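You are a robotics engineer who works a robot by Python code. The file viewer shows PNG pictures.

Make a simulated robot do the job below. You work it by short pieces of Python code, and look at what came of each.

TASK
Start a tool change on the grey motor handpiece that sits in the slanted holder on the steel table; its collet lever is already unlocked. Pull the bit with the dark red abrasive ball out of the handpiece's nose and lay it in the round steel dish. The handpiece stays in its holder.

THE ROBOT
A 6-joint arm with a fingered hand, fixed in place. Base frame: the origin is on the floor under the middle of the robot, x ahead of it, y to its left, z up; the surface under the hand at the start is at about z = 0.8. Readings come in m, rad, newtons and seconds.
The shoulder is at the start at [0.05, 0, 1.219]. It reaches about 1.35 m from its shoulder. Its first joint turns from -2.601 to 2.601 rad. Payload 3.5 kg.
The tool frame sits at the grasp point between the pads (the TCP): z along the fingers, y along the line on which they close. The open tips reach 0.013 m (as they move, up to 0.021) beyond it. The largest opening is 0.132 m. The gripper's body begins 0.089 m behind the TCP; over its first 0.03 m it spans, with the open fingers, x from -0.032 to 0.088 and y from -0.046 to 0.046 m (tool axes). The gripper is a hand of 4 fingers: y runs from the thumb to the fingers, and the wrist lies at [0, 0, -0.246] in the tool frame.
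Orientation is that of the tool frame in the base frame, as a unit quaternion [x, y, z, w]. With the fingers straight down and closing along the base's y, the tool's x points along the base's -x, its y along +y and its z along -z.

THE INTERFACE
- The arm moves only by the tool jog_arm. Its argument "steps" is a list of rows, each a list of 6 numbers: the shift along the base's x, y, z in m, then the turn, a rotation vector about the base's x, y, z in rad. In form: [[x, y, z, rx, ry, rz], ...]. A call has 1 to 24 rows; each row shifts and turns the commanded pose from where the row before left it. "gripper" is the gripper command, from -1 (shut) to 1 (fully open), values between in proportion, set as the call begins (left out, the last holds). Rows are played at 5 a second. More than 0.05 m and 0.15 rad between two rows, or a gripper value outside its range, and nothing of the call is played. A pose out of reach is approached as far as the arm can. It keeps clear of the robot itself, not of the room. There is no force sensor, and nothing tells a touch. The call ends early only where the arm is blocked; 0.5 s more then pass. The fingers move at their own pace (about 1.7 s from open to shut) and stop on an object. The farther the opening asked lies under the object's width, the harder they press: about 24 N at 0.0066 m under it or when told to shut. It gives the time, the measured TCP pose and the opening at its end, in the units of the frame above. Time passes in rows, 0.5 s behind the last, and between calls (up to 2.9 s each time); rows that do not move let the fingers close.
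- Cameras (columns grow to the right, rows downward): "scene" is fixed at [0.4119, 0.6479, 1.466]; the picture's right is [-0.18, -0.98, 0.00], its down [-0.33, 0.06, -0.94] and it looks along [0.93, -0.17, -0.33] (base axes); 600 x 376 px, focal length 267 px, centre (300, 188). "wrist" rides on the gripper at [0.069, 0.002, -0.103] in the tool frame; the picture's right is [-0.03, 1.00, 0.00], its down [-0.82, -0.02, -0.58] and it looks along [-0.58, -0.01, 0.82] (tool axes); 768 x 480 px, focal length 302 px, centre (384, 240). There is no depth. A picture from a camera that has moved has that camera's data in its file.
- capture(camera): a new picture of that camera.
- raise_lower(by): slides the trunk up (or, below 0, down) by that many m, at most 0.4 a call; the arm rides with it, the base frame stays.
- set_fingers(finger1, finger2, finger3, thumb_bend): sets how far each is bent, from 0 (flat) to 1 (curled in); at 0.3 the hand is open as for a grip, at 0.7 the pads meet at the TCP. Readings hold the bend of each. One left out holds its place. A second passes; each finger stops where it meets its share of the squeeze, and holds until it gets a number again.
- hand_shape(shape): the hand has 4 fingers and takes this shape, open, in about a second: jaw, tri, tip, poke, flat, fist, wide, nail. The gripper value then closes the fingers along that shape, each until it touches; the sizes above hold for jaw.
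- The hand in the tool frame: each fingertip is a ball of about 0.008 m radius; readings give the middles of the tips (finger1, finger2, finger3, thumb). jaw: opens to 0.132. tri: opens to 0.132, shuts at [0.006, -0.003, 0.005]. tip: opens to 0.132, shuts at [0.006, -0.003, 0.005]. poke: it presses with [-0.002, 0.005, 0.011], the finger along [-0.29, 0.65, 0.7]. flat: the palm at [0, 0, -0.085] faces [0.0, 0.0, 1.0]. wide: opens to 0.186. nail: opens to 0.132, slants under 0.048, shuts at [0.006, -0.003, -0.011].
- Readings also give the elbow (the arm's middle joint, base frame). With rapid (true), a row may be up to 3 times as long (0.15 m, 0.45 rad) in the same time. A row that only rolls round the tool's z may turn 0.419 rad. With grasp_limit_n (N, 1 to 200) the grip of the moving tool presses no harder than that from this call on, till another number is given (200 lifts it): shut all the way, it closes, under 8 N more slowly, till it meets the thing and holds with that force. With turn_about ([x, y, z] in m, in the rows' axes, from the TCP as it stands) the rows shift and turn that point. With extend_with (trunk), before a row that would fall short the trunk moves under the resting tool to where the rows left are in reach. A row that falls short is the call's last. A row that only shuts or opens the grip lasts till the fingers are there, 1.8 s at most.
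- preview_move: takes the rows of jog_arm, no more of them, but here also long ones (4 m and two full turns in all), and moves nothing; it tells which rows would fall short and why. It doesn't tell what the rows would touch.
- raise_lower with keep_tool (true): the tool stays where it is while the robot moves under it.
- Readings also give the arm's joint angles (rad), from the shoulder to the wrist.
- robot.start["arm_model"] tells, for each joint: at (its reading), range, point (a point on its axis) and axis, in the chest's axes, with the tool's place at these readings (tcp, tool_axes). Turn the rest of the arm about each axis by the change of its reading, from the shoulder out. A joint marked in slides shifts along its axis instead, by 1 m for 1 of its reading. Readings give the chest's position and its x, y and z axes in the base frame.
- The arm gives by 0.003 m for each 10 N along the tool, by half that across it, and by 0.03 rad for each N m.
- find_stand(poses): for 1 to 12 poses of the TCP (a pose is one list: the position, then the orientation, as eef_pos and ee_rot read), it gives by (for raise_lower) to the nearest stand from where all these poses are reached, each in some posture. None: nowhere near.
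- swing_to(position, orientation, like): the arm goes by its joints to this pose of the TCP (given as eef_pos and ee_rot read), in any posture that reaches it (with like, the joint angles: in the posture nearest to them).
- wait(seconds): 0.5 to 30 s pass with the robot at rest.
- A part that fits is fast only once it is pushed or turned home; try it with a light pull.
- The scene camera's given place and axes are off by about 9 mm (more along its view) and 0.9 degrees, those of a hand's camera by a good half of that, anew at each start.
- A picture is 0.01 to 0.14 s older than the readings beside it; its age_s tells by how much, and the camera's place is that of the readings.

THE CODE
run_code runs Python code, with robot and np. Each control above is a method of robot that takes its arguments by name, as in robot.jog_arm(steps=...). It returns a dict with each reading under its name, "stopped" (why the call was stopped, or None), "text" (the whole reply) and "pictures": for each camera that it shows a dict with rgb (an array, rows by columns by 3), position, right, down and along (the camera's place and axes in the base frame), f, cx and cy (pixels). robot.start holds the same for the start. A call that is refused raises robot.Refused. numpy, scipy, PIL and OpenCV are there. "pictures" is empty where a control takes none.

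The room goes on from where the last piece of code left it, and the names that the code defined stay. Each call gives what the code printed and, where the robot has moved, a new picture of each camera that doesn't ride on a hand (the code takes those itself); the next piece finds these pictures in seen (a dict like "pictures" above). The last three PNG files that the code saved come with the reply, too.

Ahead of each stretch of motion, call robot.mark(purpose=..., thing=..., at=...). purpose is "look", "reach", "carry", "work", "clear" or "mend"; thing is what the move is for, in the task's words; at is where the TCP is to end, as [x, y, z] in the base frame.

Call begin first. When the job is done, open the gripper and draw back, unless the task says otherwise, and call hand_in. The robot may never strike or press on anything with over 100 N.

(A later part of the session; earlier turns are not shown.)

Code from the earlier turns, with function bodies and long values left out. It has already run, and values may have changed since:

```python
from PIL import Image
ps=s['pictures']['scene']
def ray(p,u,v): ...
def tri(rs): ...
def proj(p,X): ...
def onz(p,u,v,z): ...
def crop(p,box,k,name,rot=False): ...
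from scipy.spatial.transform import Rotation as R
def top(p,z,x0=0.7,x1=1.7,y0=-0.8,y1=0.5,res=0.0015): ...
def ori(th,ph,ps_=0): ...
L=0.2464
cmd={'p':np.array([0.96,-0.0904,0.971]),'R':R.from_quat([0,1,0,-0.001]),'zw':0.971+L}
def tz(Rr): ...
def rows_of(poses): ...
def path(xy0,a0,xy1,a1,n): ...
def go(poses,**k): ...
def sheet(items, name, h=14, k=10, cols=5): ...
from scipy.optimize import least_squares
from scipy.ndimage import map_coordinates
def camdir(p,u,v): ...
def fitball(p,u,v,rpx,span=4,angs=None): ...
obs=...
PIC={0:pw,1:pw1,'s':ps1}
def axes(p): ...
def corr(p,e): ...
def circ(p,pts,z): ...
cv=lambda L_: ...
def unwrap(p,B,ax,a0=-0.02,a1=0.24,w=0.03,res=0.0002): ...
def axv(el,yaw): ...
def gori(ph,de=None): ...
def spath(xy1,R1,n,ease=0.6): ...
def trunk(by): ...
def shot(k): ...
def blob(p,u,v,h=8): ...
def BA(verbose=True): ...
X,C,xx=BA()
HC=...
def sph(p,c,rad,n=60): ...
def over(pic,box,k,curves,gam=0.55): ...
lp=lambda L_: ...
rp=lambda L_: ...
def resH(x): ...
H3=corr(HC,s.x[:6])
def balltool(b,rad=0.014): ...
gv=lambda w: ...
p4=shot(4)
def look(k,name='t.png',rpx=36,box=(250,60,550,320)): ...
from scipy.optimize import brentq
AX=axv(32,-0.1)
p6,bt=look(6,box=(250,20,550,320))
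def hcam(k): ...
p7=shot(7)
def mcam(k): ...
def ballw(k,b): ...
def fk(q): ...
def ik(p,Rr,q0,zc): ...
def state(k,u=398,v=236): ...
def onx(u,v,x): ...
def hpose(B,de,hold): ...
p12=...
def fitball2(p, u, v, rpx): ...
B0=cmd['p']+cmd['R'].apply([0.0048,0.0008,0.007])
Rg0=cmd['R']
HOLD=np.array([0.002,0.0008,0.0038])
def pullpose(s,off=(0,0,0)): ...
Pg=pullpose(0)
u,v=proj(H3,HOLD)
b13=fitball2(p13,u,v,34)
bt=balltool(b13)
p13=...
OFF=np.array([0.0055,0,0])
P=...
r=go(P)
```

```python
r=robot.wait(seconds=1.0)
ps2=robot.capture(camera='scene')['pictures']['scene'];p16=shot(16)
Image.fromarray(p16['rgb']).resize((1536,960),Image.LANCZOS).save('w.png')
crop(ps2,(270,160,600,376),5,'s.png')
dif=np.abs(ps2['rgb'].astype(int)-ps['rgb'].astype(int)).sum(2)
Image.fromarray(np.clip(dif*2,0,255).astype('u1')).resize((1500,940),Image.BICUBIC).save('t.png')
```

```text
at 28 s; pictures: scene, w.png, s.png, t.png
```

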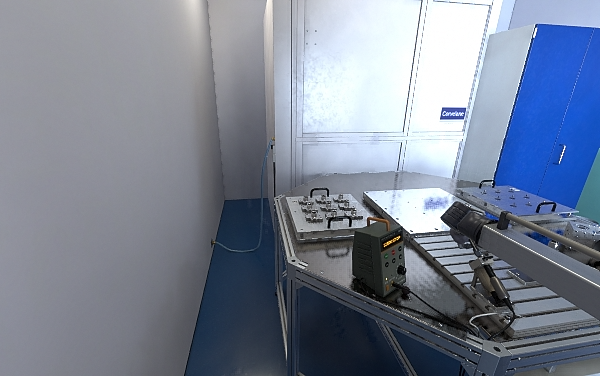

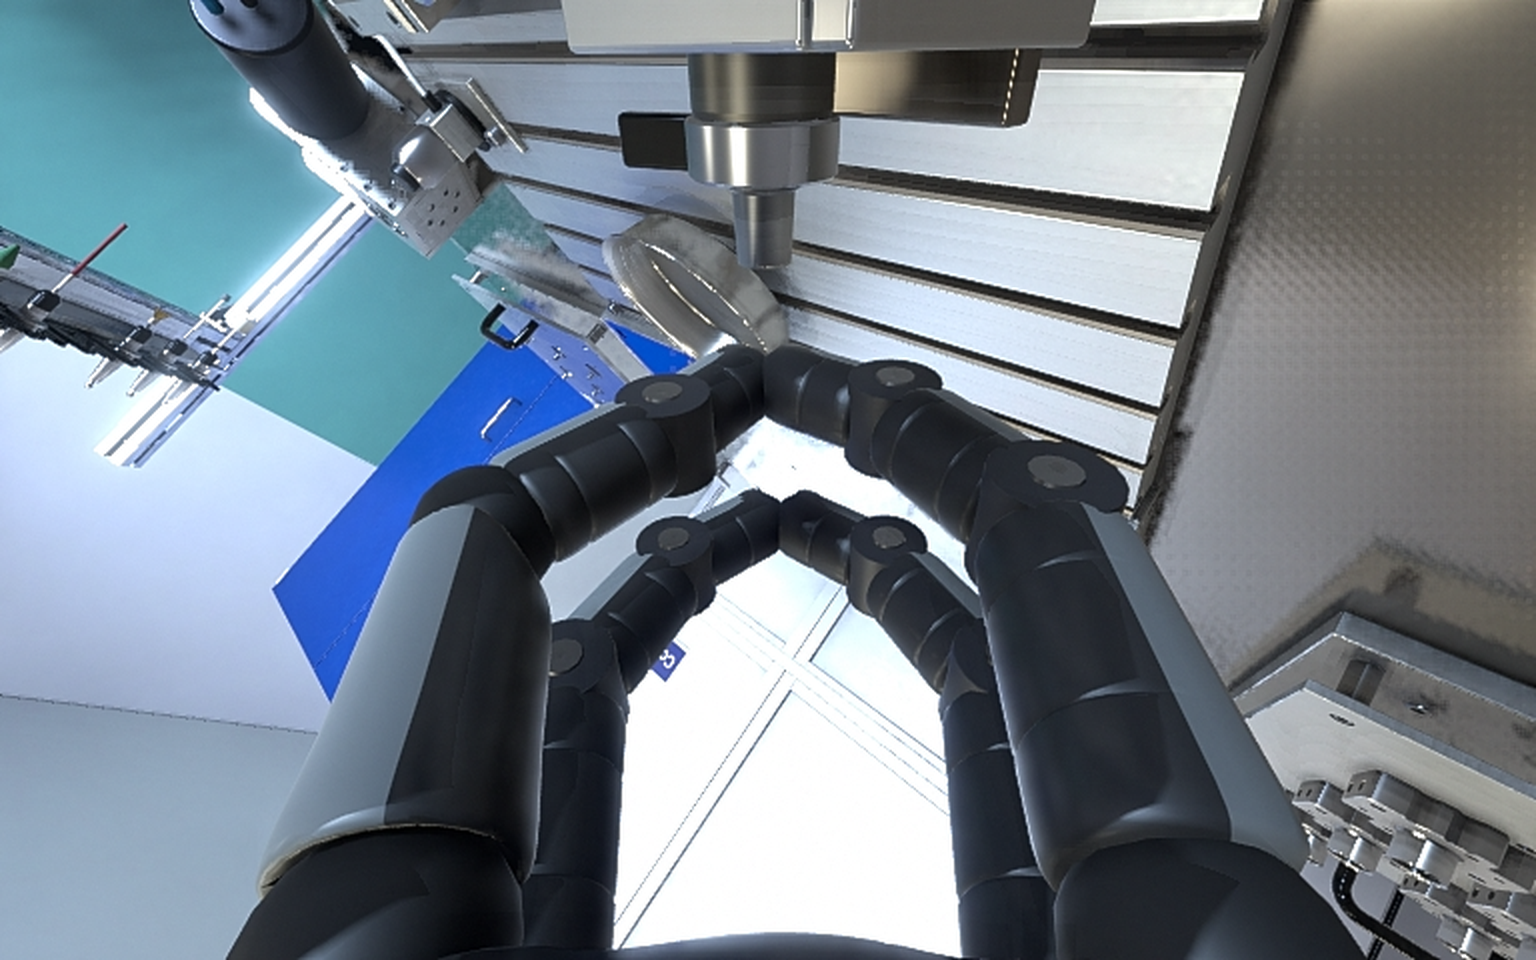

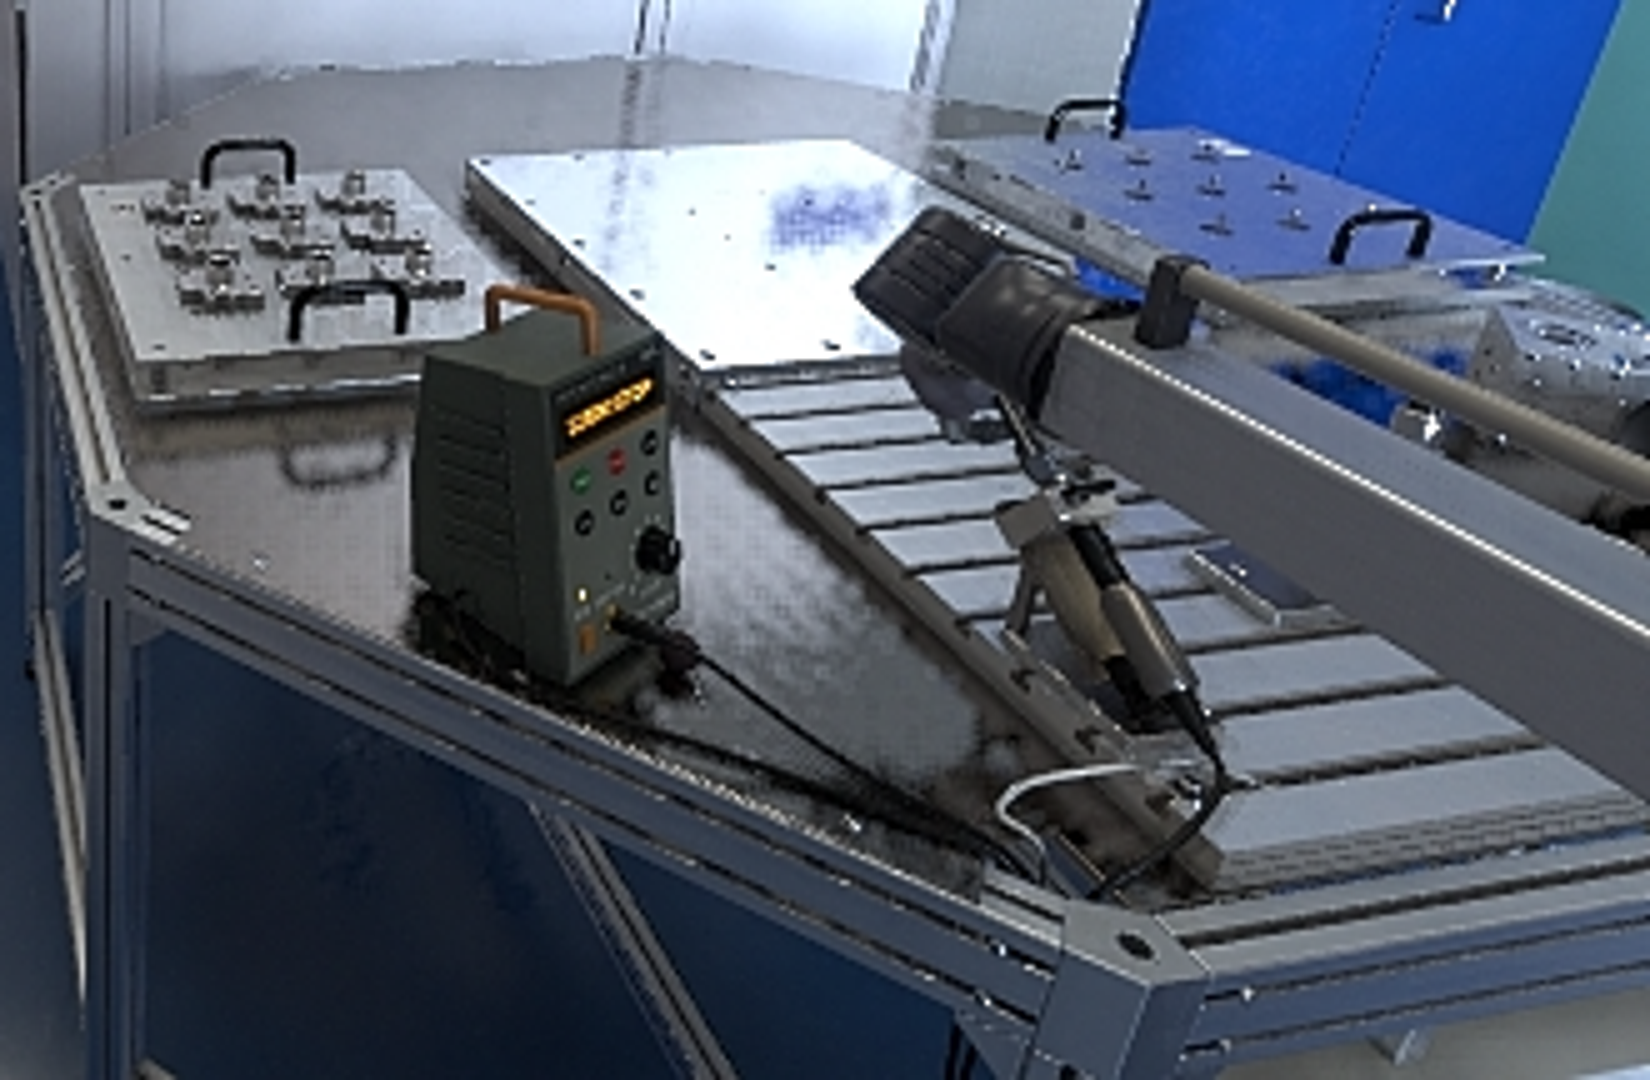

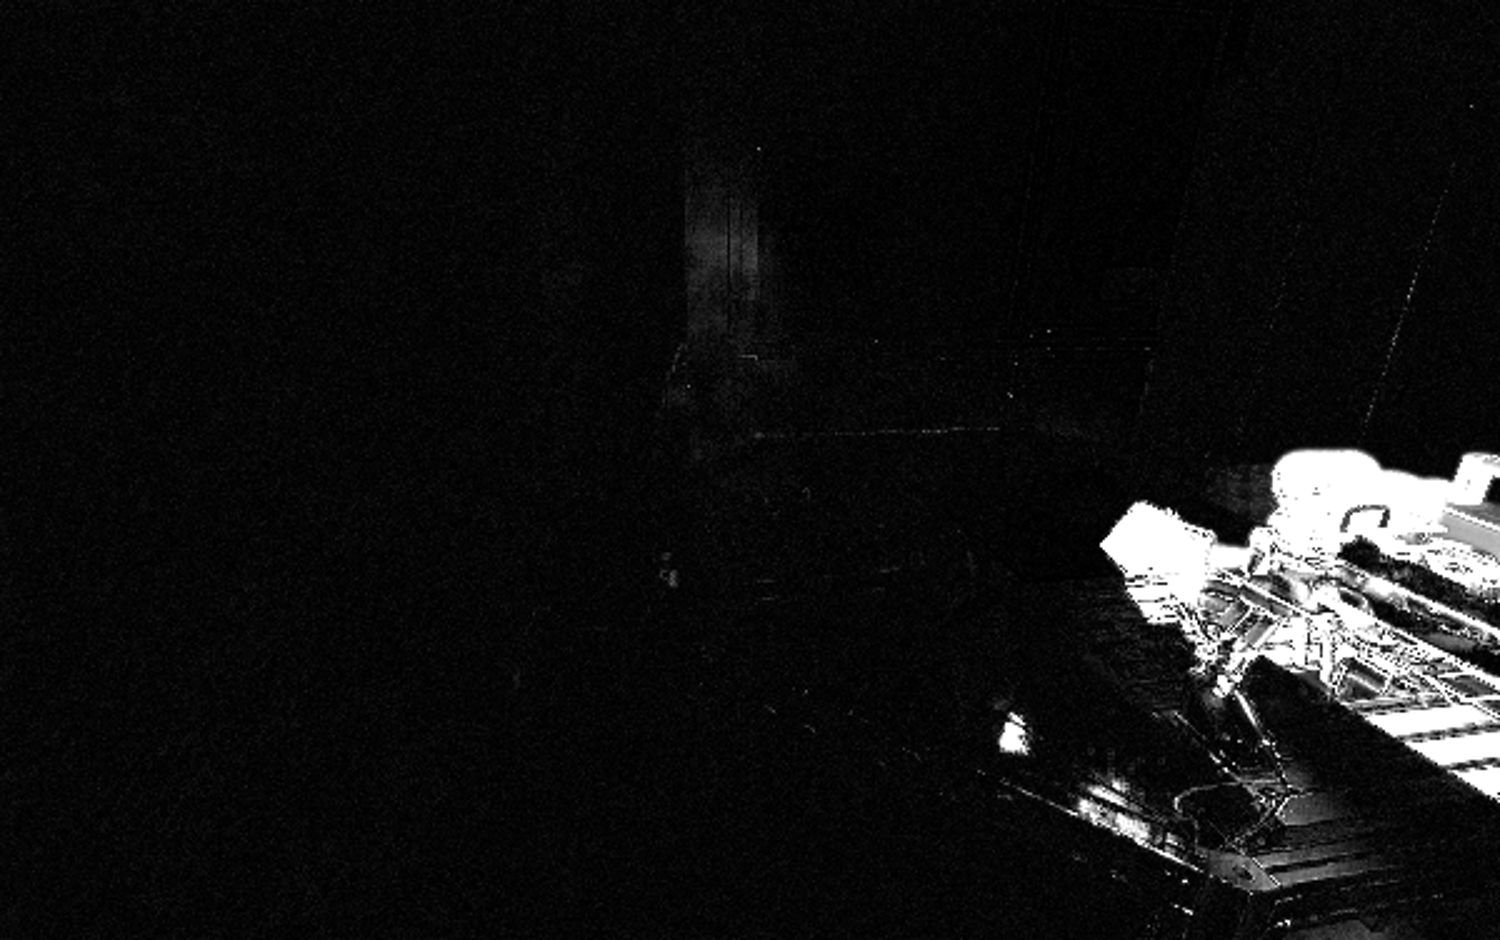

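```python
# average several still pictures to cut the grain
imgs=[robot.capture(camera='scene')['pictures']['scene']['rgb'].astype(float) for _ in range(6)]
pa=dict(ps2);pa['rgb']=np.mean(imgs,0).astype('u1')
Image.fromarray(np.hstack([over(pa,(380,262,436,322),14,[],gam=0.6),over(ps,(380,262,436,322),14,[],gam=0.6)])).save('s.png')
Image.fromarray(over(pa,(340,210,450,310),12,[],gam=0.7)).save('w.png')
for z in(0.80,0.814):print(z,onz(C['s'],406.4,290.8,z))
Sc=dict(C['s']);Sc['rgb']=pa['rgb']
Image.fromarray(np.hstack([(255*(top(p,0.80,x0=0.85,x1=1.3,y0=-0.12,y1=0.38,res=0.0007)/255.)**0.65).astype('u1') for p in(Sc,C[0])])).save('t.png')
```

```text
0.8 [1.0986843  0.12778555 0.8       ]
0.814 [1.08419216 0.13865176 0.814     ]
at 28 s; pictures: s.png, w.png, t.png
```

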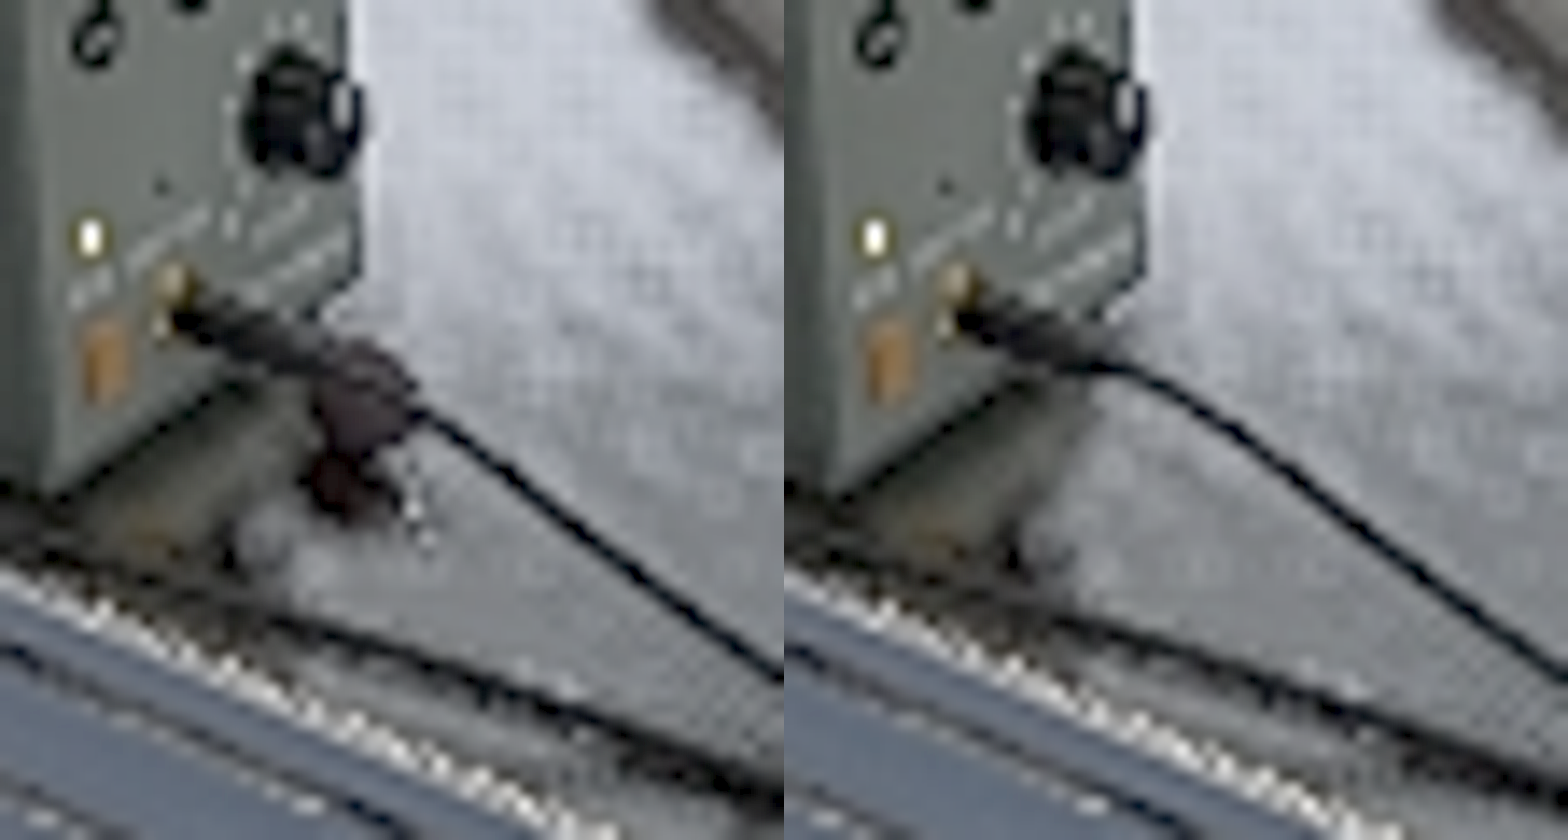

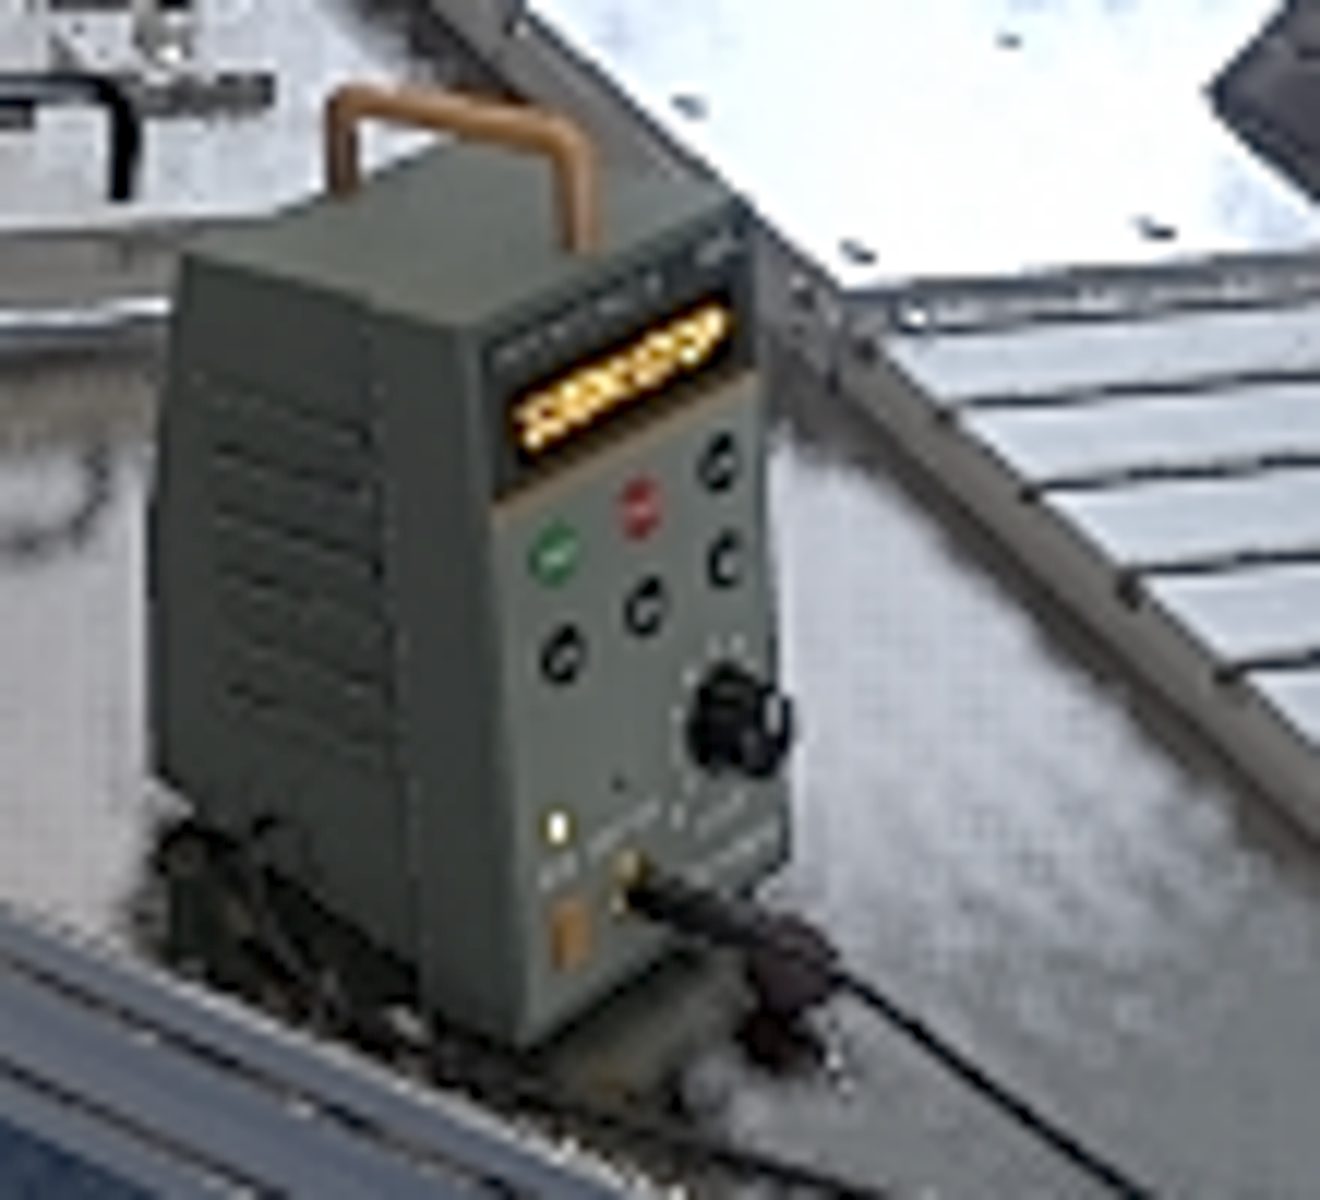

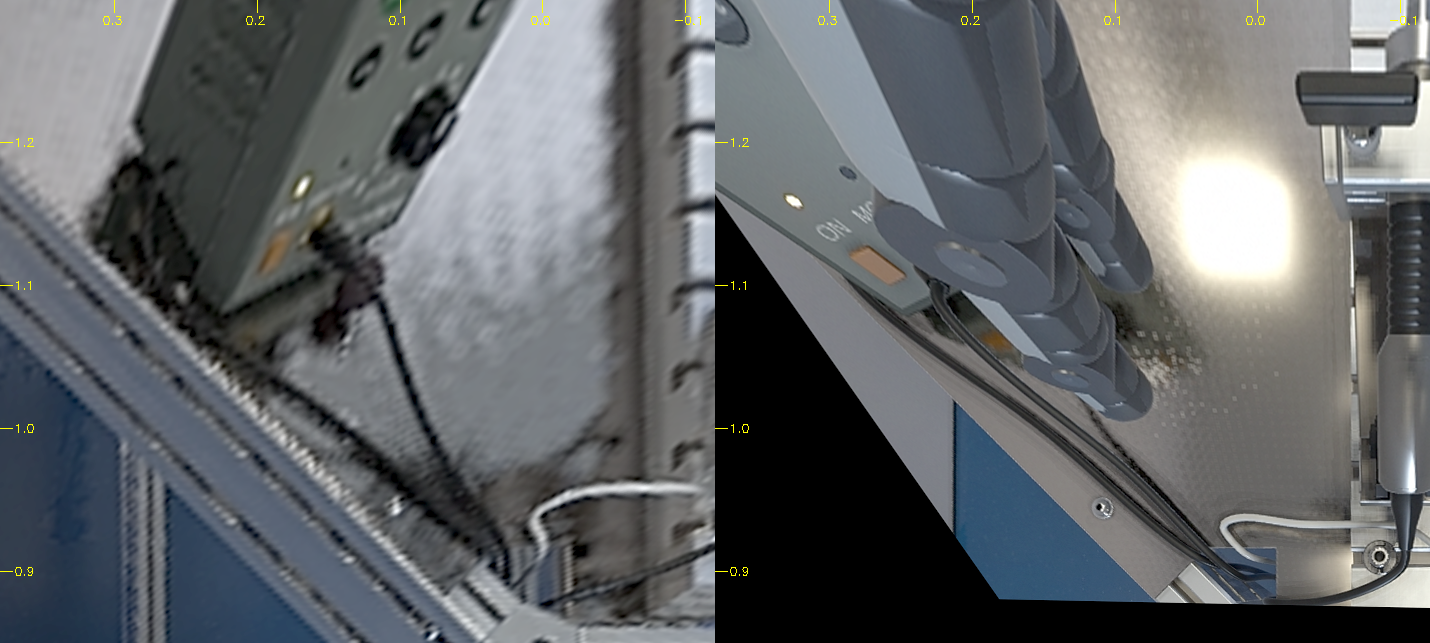

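```python
Fc={}
for n,a,b in(('led',(386.4,278.9),(725.5,283.5)),('on',(387.3,287.9),(698,255.5)),('stop',(393.2,252.3),(743,388)),('10s',(393.75,260.6),(710.5,349.5)),('led2',(391.5,275.2),(685,295.5))):
    Fc[n],e=tri([ray(C['s'],*a),ray(C[0],*b)]);print(n,Fc[n].round(4),np.round(e,4))
for n,a in(('fbl',(383.75,296.7)),('fbr',(405.8,281.7)),('bbl',(352.5,274.2))):print(n,onz(C['s'],*a,0.805).round(3))
for z in(0.97,0.99,1.01):print(z,[(n,onz(C['s'],*a,z).round(3)[:2].tolist()) for n,a in(('ftl',(378.75,237.1)),('ftr',(402.3,227.1)),('btl',(355.4,231.25)))])
print('csk screw',tri([ray(C['s'],270+853/5,160+824/5),ray(C[0],625,99)]))
Image.fromarray(over(PIC[0],(480,0,768,330),4,[],gam=0.7)).save('w.png')
```

```text
led [1.09   0.2191 0.8705] [0.0004 0.0004]
on [1.082  0.2155 0.839 ] [0.0004 0.0004]
stop [1.1271 0.1858 0.9487] [0.0003 0.0003]
10s [1.1208 0.1827 0.9188] [0.0002 0.0002]
led2 [1.1061 0.1918 0.8699] [0.0003 0.0003]
fbl [1.079 0.225 0.805]
fbr [1.138 0.108 0.805]
bbl [1.21  0.29  0.805]
0.97 [('ftl', [1.196, 0.209]), ('ftr', [1.255, 0.082]), ('btl', [1.25, 0.279])]
0.99 [('ftl', [1.165, 0.227]), ('ftr', [1.221, 0.105]), ('btl', [1.216, 0.293])]
1.01 [('ftl', [1.133, 0.244]), ('ftr', [1.187, 0.128]), ('btl', [1.182, 0.308])]
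csk screw (array([0.94340488, 0.10611966, 0.80326371]), [np.float64(0.0005907854502671584), np.float64(0.0005907854502672644)])
at 28 s; pictures: w.png
```

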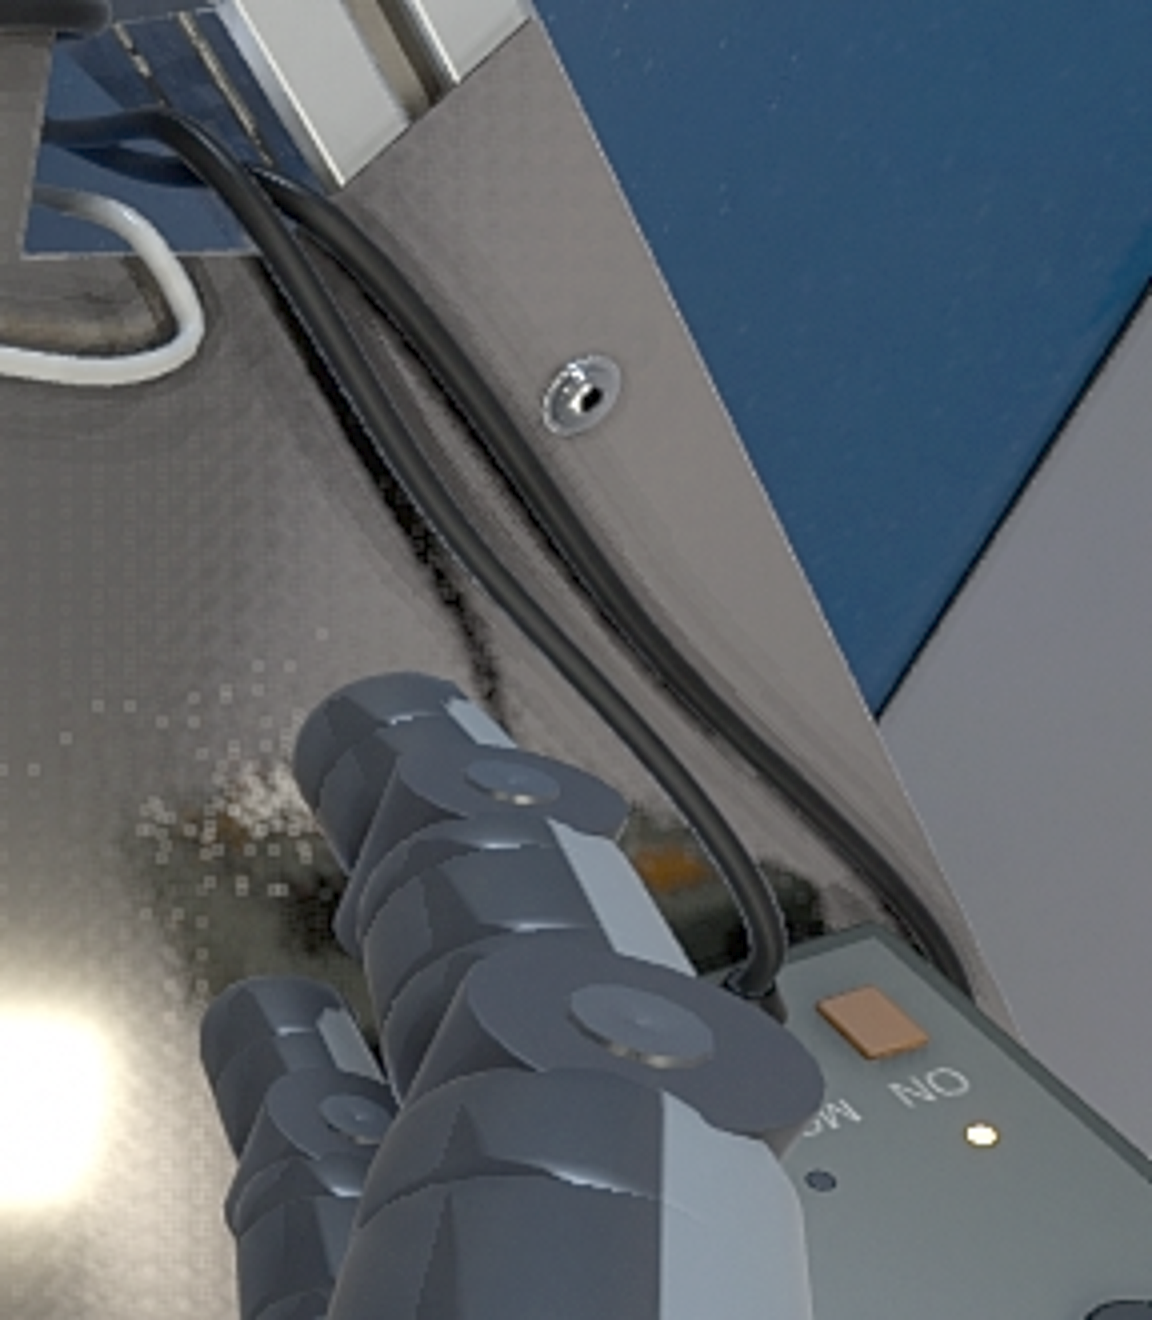

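```python
def handpts(w):
    S=[];dy=np.interp(w,[0,0.055,0.132],[0.023,0.046,0.068]);dz=np.interp(w,[0,0.055,0.132],[-0.011,-0.013,-0.017]);py=np.interp(w,[0,0.055,0.132],[0.036,0.049,0.058]);pz=np.interp(w,[0,0.055,0.132],[-0.042,-0.048,-0.052])
    ch=np.array([[w/2+0.008,0.005,0.008],[dy,dz,0.0115],[py,pz,0.014],[0.028,-0.095,0.016]])
    for sx in(1,-1):
        for sy in(1,-1):
            for a,b in zip(ch[:-1],ch[1:]):
                for t in np.linspace(0,1,6):
                    c=a+t*(b-a);S.append([0.018*sx,c[0]*sy,c[1],c[2]])
    nf=len(S)
    for x in np.linspace(-0.025,0.025,4):
        for y in np.linspace(-0.036,0.036,5):
            for z in(-0.095,-0.115,-0.13):S.append([x,y,z,0.011])
    for x in np.linspace(0.04,0.08,5):
        for y in(-0.015,0,0.015):
            for z in(-0.097,-0.115):S.append([x,y,z,0.009])
    for z in np.linspace(-0.16,-0.21,4):S.append([0,0,z,0.042])
    S.append([0,0,-0.246,0.065])
    return np.array(S)
def dbox(Pt,c,A,h):
    q=np.abs((Pt-c)@A)-h;return np.linalg.norm(np.maximum(q,0),axis=1)+np.minimum(q.max(1),0)
def dcap(Pt,a,b,rad):
    a,b=np.array(a),np.array(b);t=np.clip((Pt-a)@(b-a)/((b-a)@(b-a)),0,1);return np.linalg.norm(Pt-a-t[:,None]*(b-a),axis=1)-rad
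Bh=np.array([1.0958,-0.102,0.970]);Nn=np.array([-0.53,0,0.848]);Ah=np.array([AX,[0,1,0],Nn]).T
fn=np.array([-0.86,-0.51,0]);ft=np.array([0.51,-0.86,0]);fu=np.array([0,0,1.])*np.cos(0.227)-fn*np.sin(0.227);fn3=np.cross(fu,ft)*np.sign(np.cross(fu,ft)@fn)
F0=np.array([1.107,0.172,0.815])
OB={'nose':lambda Q:dcap(Q,Bh-0.028*AX,Bh-0.045*AX,0.005),'piece':lambda Q:dcap(Q,Bh-0.048*AX,Bh-0.22*AX,0.015),
'lever':lambda Q:dbox(Q,Bh-0.044*AX+[0,-0.018,0],Ah,np.array([0.005,0.009,0.006])),
'clamp':lambda Q:dbox(Q,Bh-0.069*AX-0.008*Nn,Ah,np.array([0.012,0.032,0.032])),'wing':lambda Q:dbox(Q,Bh-0.067*AX+0.036*Nn+[0,0.019,0],Ah,np.array([0.006,0.016,0.014])),
'stand':lambda Q:dbox(Q,np.array([1.01,-0.105,0.86]),np.eye(3),np.array([0.075,0.04,0.04])),
'plate':lambda Q:dbox(Q,np.array([1.3,-0.36,0.80]),np.eye(3),np.array([0.45,0.295,0.033])),'table':lambda Q:Q[:,2]-0.802,
'box':lambda Q:dbox(Q,F0+0.105*fu-0.07*fn3,np.array([fn3,ft,fu]).T,np.array([0.07,0.068,0.125])),
'knob':lambda Q:dcap(Q,[1.135,0.143,0.878],[1.122,0.135,0.882],0.016),
'fixture':lambda Q:dbox(Q,np.array([1.056,-0.43,0.85]),np.eye(3),np.array([0.04,0.16,0.04]))}
def clear(poses,w,n=3,skip=()):
    S=handpts(w);best={}
    for i,(p,Rr) in enumerate(poses):
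        Q=p+Rr.apply(S[:,:3])
        for k,f in OB.items():
            if k in skip:continue
            d=f(Q)-S[:,3];j=d.argmin()
            if k not in best or d[j]<best[k][0]:best[k]=(round(float(d[j]),4),i,S[j,:3].round(3).tolist())
    return sorted(best.items(),key=lambda a:a[1][0])[:n]
def wpath(keys,n,ease=0.6):
    # keys: [(tcp xy, R)], passed in one flowing move at the wrist's height
    from scipy.spatial.transform import RotationSpline
    from scipy.interpolate import CubicSpline
    Rs=R.concatenate([cmd['R']]+[k[1] for k in keys]);xy=np.array([cmd['p'][:2]]+[k[0] for k in keys])
    d=np.r_[0,np.cumsum([np.hypot(np.linalg.norm(xy[i+1]-xy[i]),0.2*(Rs[i+1]*Rs[i].inv()).magnitude()) for i in range(len(keys))])];d/=d[-1]
    rs=RotationSpline(d,Rs);cs=CubicSpline(d,xy,bc_type='natural');out=[]
    for i in range(1,n+1):
        s=i/n;s=(1-ease)*s+ease*(3*s*s-2*s**3);Rr=rs(s);q=cs(s);out.append((np.array([q[0],q[1],tz(Rr)]),Rr))
    return out
Rl=ori(20,0,28)
P=wpath([([1.105,-0.03],gori(36,0)),([1.05,0.04],ori(27,15,12)),([1.0,0.085],Rl)],14)
print(np.round([p for p,_ in P],3));rw=np.array(rows_of(P));print(np.linalg.norm(rw[:,:3],axis=1).max(),np.linalg.norm(rw[:,3:],axis=1).max())
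print('now',clear([(cmd['p'],cmd['R'])],0.0));print(clear(P[:3],0.03,4));print(clear(P[3:],0.056,5))
print(robot.preview_move(steps=rows_of(P))['text'])
```

```text
[[ 1.112 -0.089  0.975]
 [ 1.111 -0.072  0.971]
 [ 1.109 -0.051  0.966]
 [ 1.105 -0.03   0.96 ]
 [ 1.097 -0.01   0.951]
 [ 1.086  0.007  0.941]
 [ 1.073  0.021  0.931]
 [ 1.059  0.033  0.922]
 [ 1.045  0.044  0.914]
 [ 1.032  0.055  0.908]
 [ 1.021  0.065  0.904]
 [ 1.012  0.073  0.9  ]
 [ 1.005  0.08   0.898]
 [ 1.     0.085  0.897]]
0.022744522969760133 0.13120651926331328
now [('nose', (0.0159, 0, [0.018, -0.011, 0.002])), ('piece', (0.0249, 0, [0.018, -0.014, -0.001])), ('wing', (0.0254, 0, [0.08, -0.015, -0.097]))]
[('nose', (0.0123, 1, [0.018, -0.023, 0.005])), ('piece', (0.0212, 1, [0.018, -0.026, 0.002])), ('lever', (0.0286, 0, [0.018, -0.026, 0.002])), ('wing', (0.032, 0, [0.08, -0.015, -0.097]))]
[('piece', (0.0287, 0, [0.018, -0.036, 0.005])), ('nose', (0.0291, 0, [0.018, -0.036, 0.005])), ('clamp', (0.0297, 1, [0.018, -0.046, -0.013])), ('wing', (0.0312, 1, [0.018, -0.046, -0.013])), ('lever', (0.0461, 0, [0.018, -0.038, 0.001]))]
every row is in reach
fingertips at the last pose, as now bent (base frame): [[0.986, 0.079, 0.89], [1.015, 0.098, 0.902], [1.02, 0.088, 0.901], [0.991, 0.07, 0.89]]
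at 28 s; pictures: scene
```

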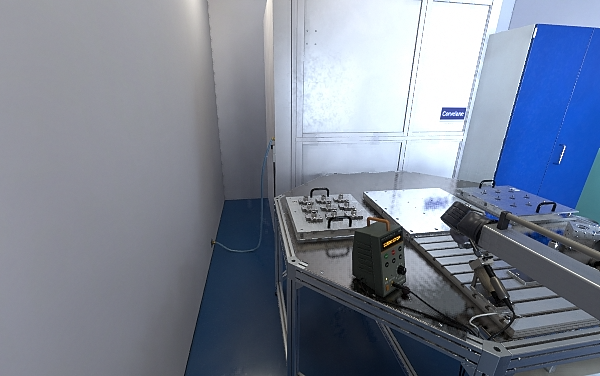

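```python
robot.mark(purpose='mend',thing='bit with the dark red abrasive ball',at=[1.085,0.138,0.812])
r=go(P,gripper=gv(0.056),grasp_limit_n=5);p17=shot(17)
Image.fromarray(p17['rgb']).resize((1536,960),Image.LANCZOS).save('w.png')
Image.fromarray(over(p17,(270,120,530,340),6,[],gam=0.6)).save('t.png')
```

```text
time_s: 31.8
eef_pos: [1.0007, 0.0839, 0.8997]
ee_rot: [-0.238, 0.956, 0.039, 0.167]
grip_width: 0.0553
shape: jaw
bend: [0.53, 0.53, 0.53, 0.53]
fingertips: [[0.0184, 0.0356, 0.0054], [-0.0178, 0.0359, 0.0045], [-0.0184, -0.0359, 0.0043], [0.0188, -0.0359, 0.0049]]
joint angles: [-0.052, 0.0, 0.175, 0.223, 0.148, -1.257, -2.03]
elbow: [0.8315, 0.0396, 1.1319]
joints allow a turn about the tool's z of: [4.887, -0.873]
trunk travel left (down, up): [-0.796, 0.174]
chest position: [-0.0012, 0.0005, 1.1309]
chest axes: [[1.0, 0.0, 0.0], [0.0, 1.0, -0.0001], [0.0, 0.0001, 1.0]]
cmd [1.     0.085  0.8975] rot err [-0.0064  0.0016 -0.0016]
at 32 s; pictures: scene, w.png, t.png
```

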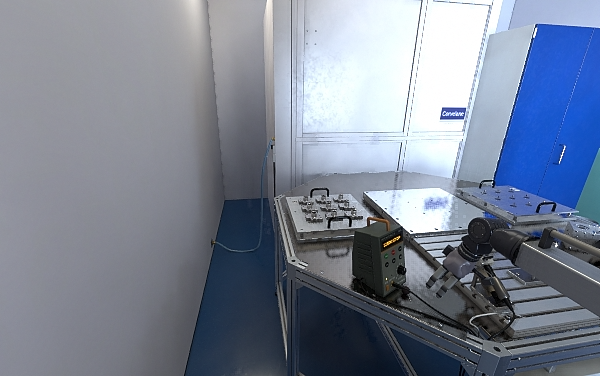

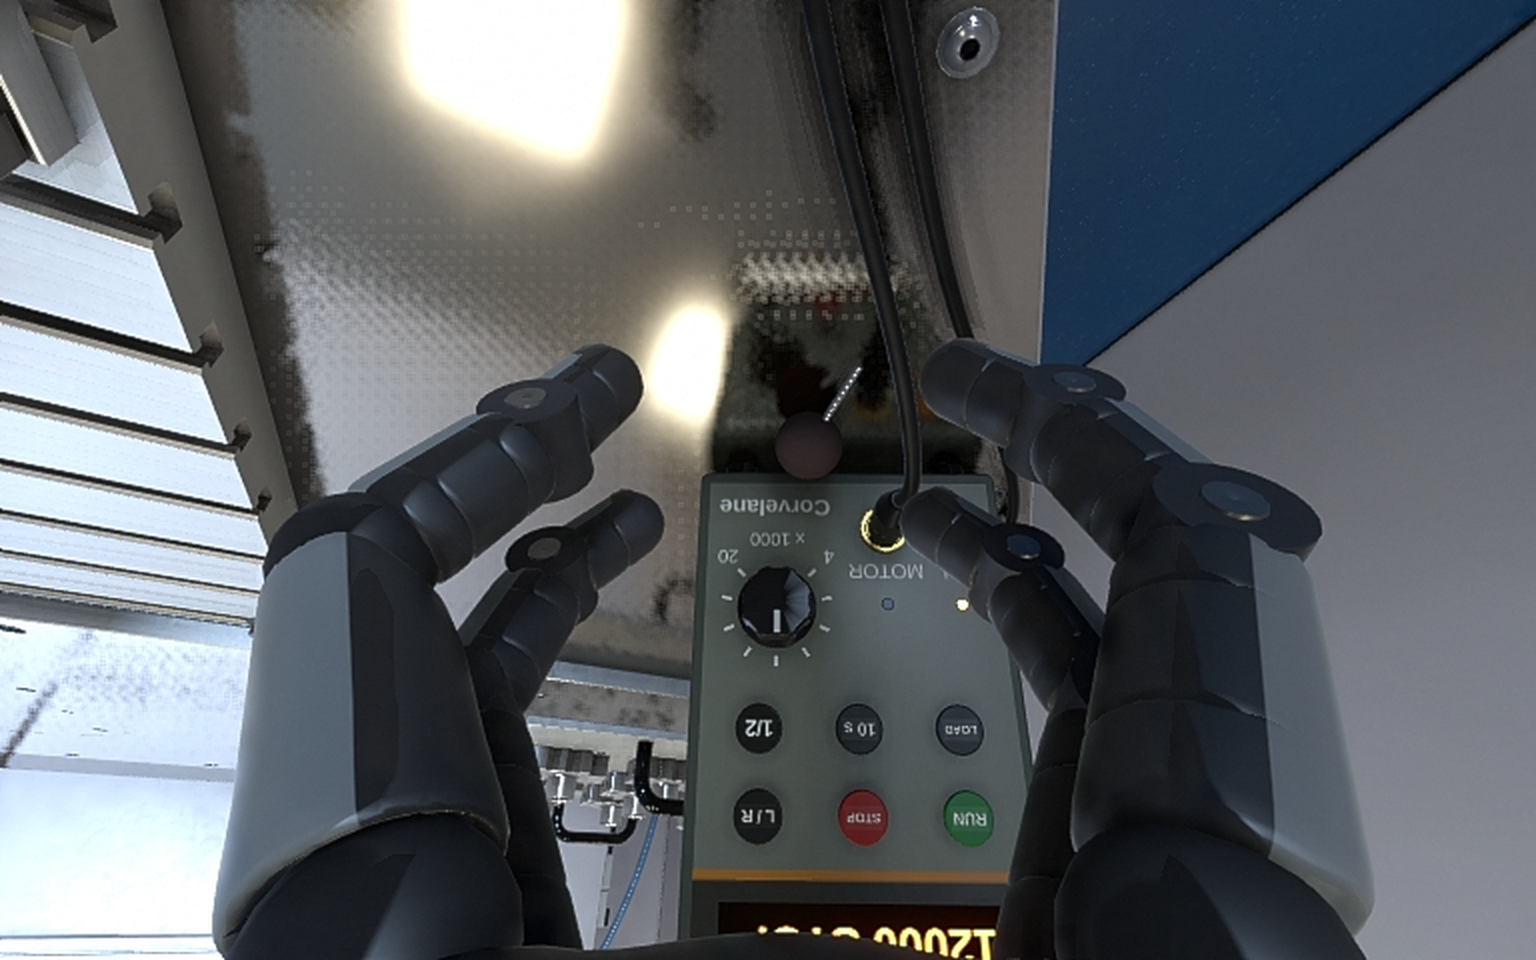

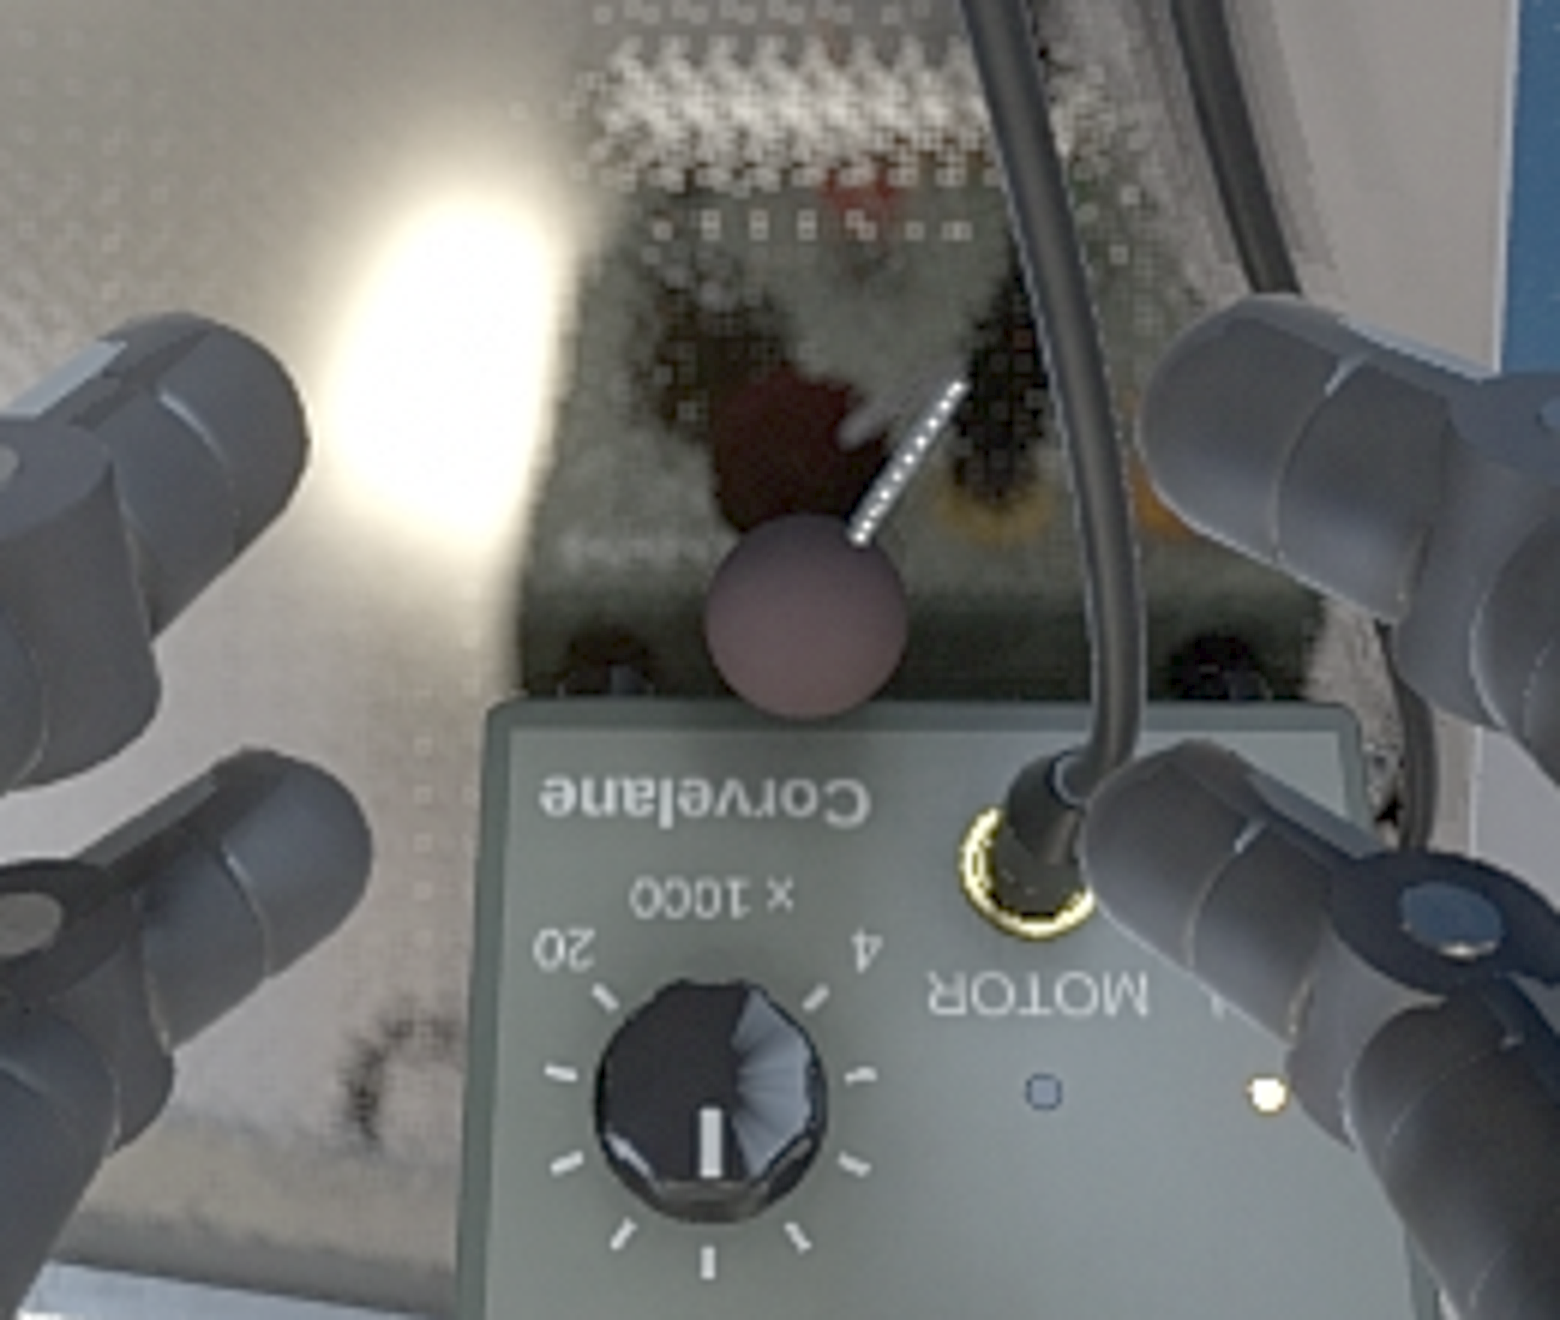

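```python
PIC_all=dict(PIC);PIC={k:PIC_all[k] for k in(0,1,'s',2,3,17)}
obs.update({'led':{'s':(386.4,278.9),0:(725.5,283.5),17:(481.2,302.3)},'led2':{'s':(391.5,275.2),0:(685,295.5),17:(443.8,301.8)},
'stop':{'s':(393.2,252.3),0:(743,388),17:(431,408.5)},'10s':{'s':(393.75,260.6),0:(710.5,349.5),17:(429.5,364)},
'csk':{'s':(440.6,324.8),0:(625.3,99),17:(484,22)},'ball2':{'s':(405.9,290.6),17:(404.3,222.7)},'sock':{'s':(392.5,283.3),17:(442.5,264.2)}})
X,C,xx=BA(False)
for n in('led','led2','stop','10s','csk','ball2','sock','A','bp2','ball'):print(n,X[n].round(4),[(i,(proj(C[i],X[n])-uv).round(1).tolist()) for i,uv in obs[n].items()])
print(xx[:6].round(4))
H17=hcam(17) if 17 in PIC else None
o,d=ray(C[17],404.3,222.7);print('ball by size',o+d*0.014/np.sin(np.arctan(16.75/301.5)))
print('by cmd',[(z,onz(H17,404.3,222.7,z).round(4)) for z in(0.812,0.815,0.818)])
fp=np.array([X[n] for n in('led','led2')]+[X['stop'],X['10s']])
print('tip',onz(C[17],429.7,183.7,X['ball2'][2]-0.0125))
for n,a,b in(('knobtop',(340+757/12,210+728/12),(388.5,301.7)),('fbl',(383.75,296.7),(495.3,238.7)),('fbr',(405.8,281.7),(352,238))):print(n,tri([ray(C['s'],*a),ray(C[17],*b)]))
# cable: match the wrist-0 curve with the wrist-17 curve and the scene curve
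cab17=np.array([(270+a/6,120+b/6) for a,b in((1040,830),(1075,775),(1110,740),(1120,620),(1105,480),(1075,330),(1035,160),(995,0))]+[(417,50),(408,0)])
cabS=np.array([(380+a/14,262+b/14) for a,b in((175,315),(280,355),(330,368),(400,405),(500,470),(640,575),(784,680))]+[(446,319)])
def dpoly(q,Pl):return min(np.linalg.norm(q-(a+np.clip((q-a)@(b-a)/((b-a)@(b-a)),0,1)*(b-a))) for a,b in zip(Pl[:-1],Pl[1:]))
CAB=[]
for uv in cab17:
    o,d=ray(C[17],*uv);ts=np.arange(0.1,0.3,0.0005);e=[dpoly(proj(C['s'],o+t*d),cabS) for t in ts];CAB.append(o+ts[np.argmin(e)]*d);print(CAB[-1].round(3),round(min(e),1),proj(C[0],CAB[-1]).round(0))
```

```text
led [1.0891 0.22   0.8701] [('s', [0.0, -0.1]), (0, [0.2, 0.1]), (17, [-0.2, -0.2])]
led2 [1.1055 0.193  0.869 ] [('s', [-0.1, -0.0]), (0, [0.1, -0.1]), (17, [-0.2, 0.0])]
stop [1.1265 0.1864 0.9485] [('s', [0.1, -0.1]), (0, [-0.1, -0.0]), (17, [0.2, 0.1])]
10s [1.1202 0.1836 0.9181] [('s', [-0.1, -0.0]), (0, [-0.1, -0.1]), (17, [0.0, 0.1])]
csk [0.9422 0.1072 0.8024] [('s', [-0.2, -0.1]), (0, [0.0, -0.0]), (17, [-0.0, -0.0])]
ball2 [1.0824 0.1426 0.8163] [('s', [-0.0, -0.2]), (17, [0.0, -0.0])]
sock [1.0961 0.1891 0.8375] [('s', [0.0, 0.9]), (17, [-0.1, 0.1])]
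A [ 1.4249 -0.0828  0.8436] [(0, [0.0, 0.0]), (1, [-0.1, 0.0]), ('s', [0.0, -0.0]), (2, [0.0, -0.0]), (3, [0.0, -0.0])]
bp2 [ 0.9378 -0.0741  0.8349] [(0, [-0.1, 0.2]), (1, [0.1, -0.1])]
ball [ 1.0949 -0.1011  0.9716] [(0, [0.0, 0.0]), (1, [-0.1, -0.0]), ('s', [0.0, 0.3]), (3, [0.0, 0.0])]
[-0.     -0.0016 -0.003  -0.0008 -0.0036 -0.0098]
ball by size [1.07981332 0.14100975 0.81872691]
by cmd [(0.812, array([1.0833, 0.1428, 0.812 ])), (0.815, array([1.08  , 0.1408, 0.815 ])), (0.818, array([1.0767, 0.1388, 0.818 ]))]
tip [1.04438201 0.1439787  0.80381574]
knobtop (array([1.11489362, 0.14414338, 0.87507369]), [np.float64(9.865251824802478e-05), np.float64(9.865251824808845e-05)])
fbl (array([1.06879125, 0.23213165, 0.8130187 ]), [np.float64(0.0002897485290497344), np.float64(0.0002897485290499434)])
fbr (array([1.13030989, 0.11395311, 0.81115753]), [np.float64(0.0002101669060818805), np.float64(0.00021016690608150076)])
[1.086 0.182 0.839] 0.0 [661. 260.]
[1.062 0.169 0.847] 0.0 [667. 246.]
[1.05  0.165 0.85 ] 0.0 [671. 237.]
[1.032 0.153 0.848] 0.0 [667. 219.]
[1.018 0.141 0.843] 0.0 [657. 203.]
[1.007 0.13  0.837] 0.0 [644. 188.]
[0.995 0.117 0.83 ] 0.0 [631. 172.]
[0.986 0.107 0.824] 0.0 [619. 159.]
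[0.966 0.083 0.808] 0.0 [589. 130.]
[0.952 0.07  0.799] 3.6 [574. 112.]
at 32 s; pictures: none, as the robot has not moved
```

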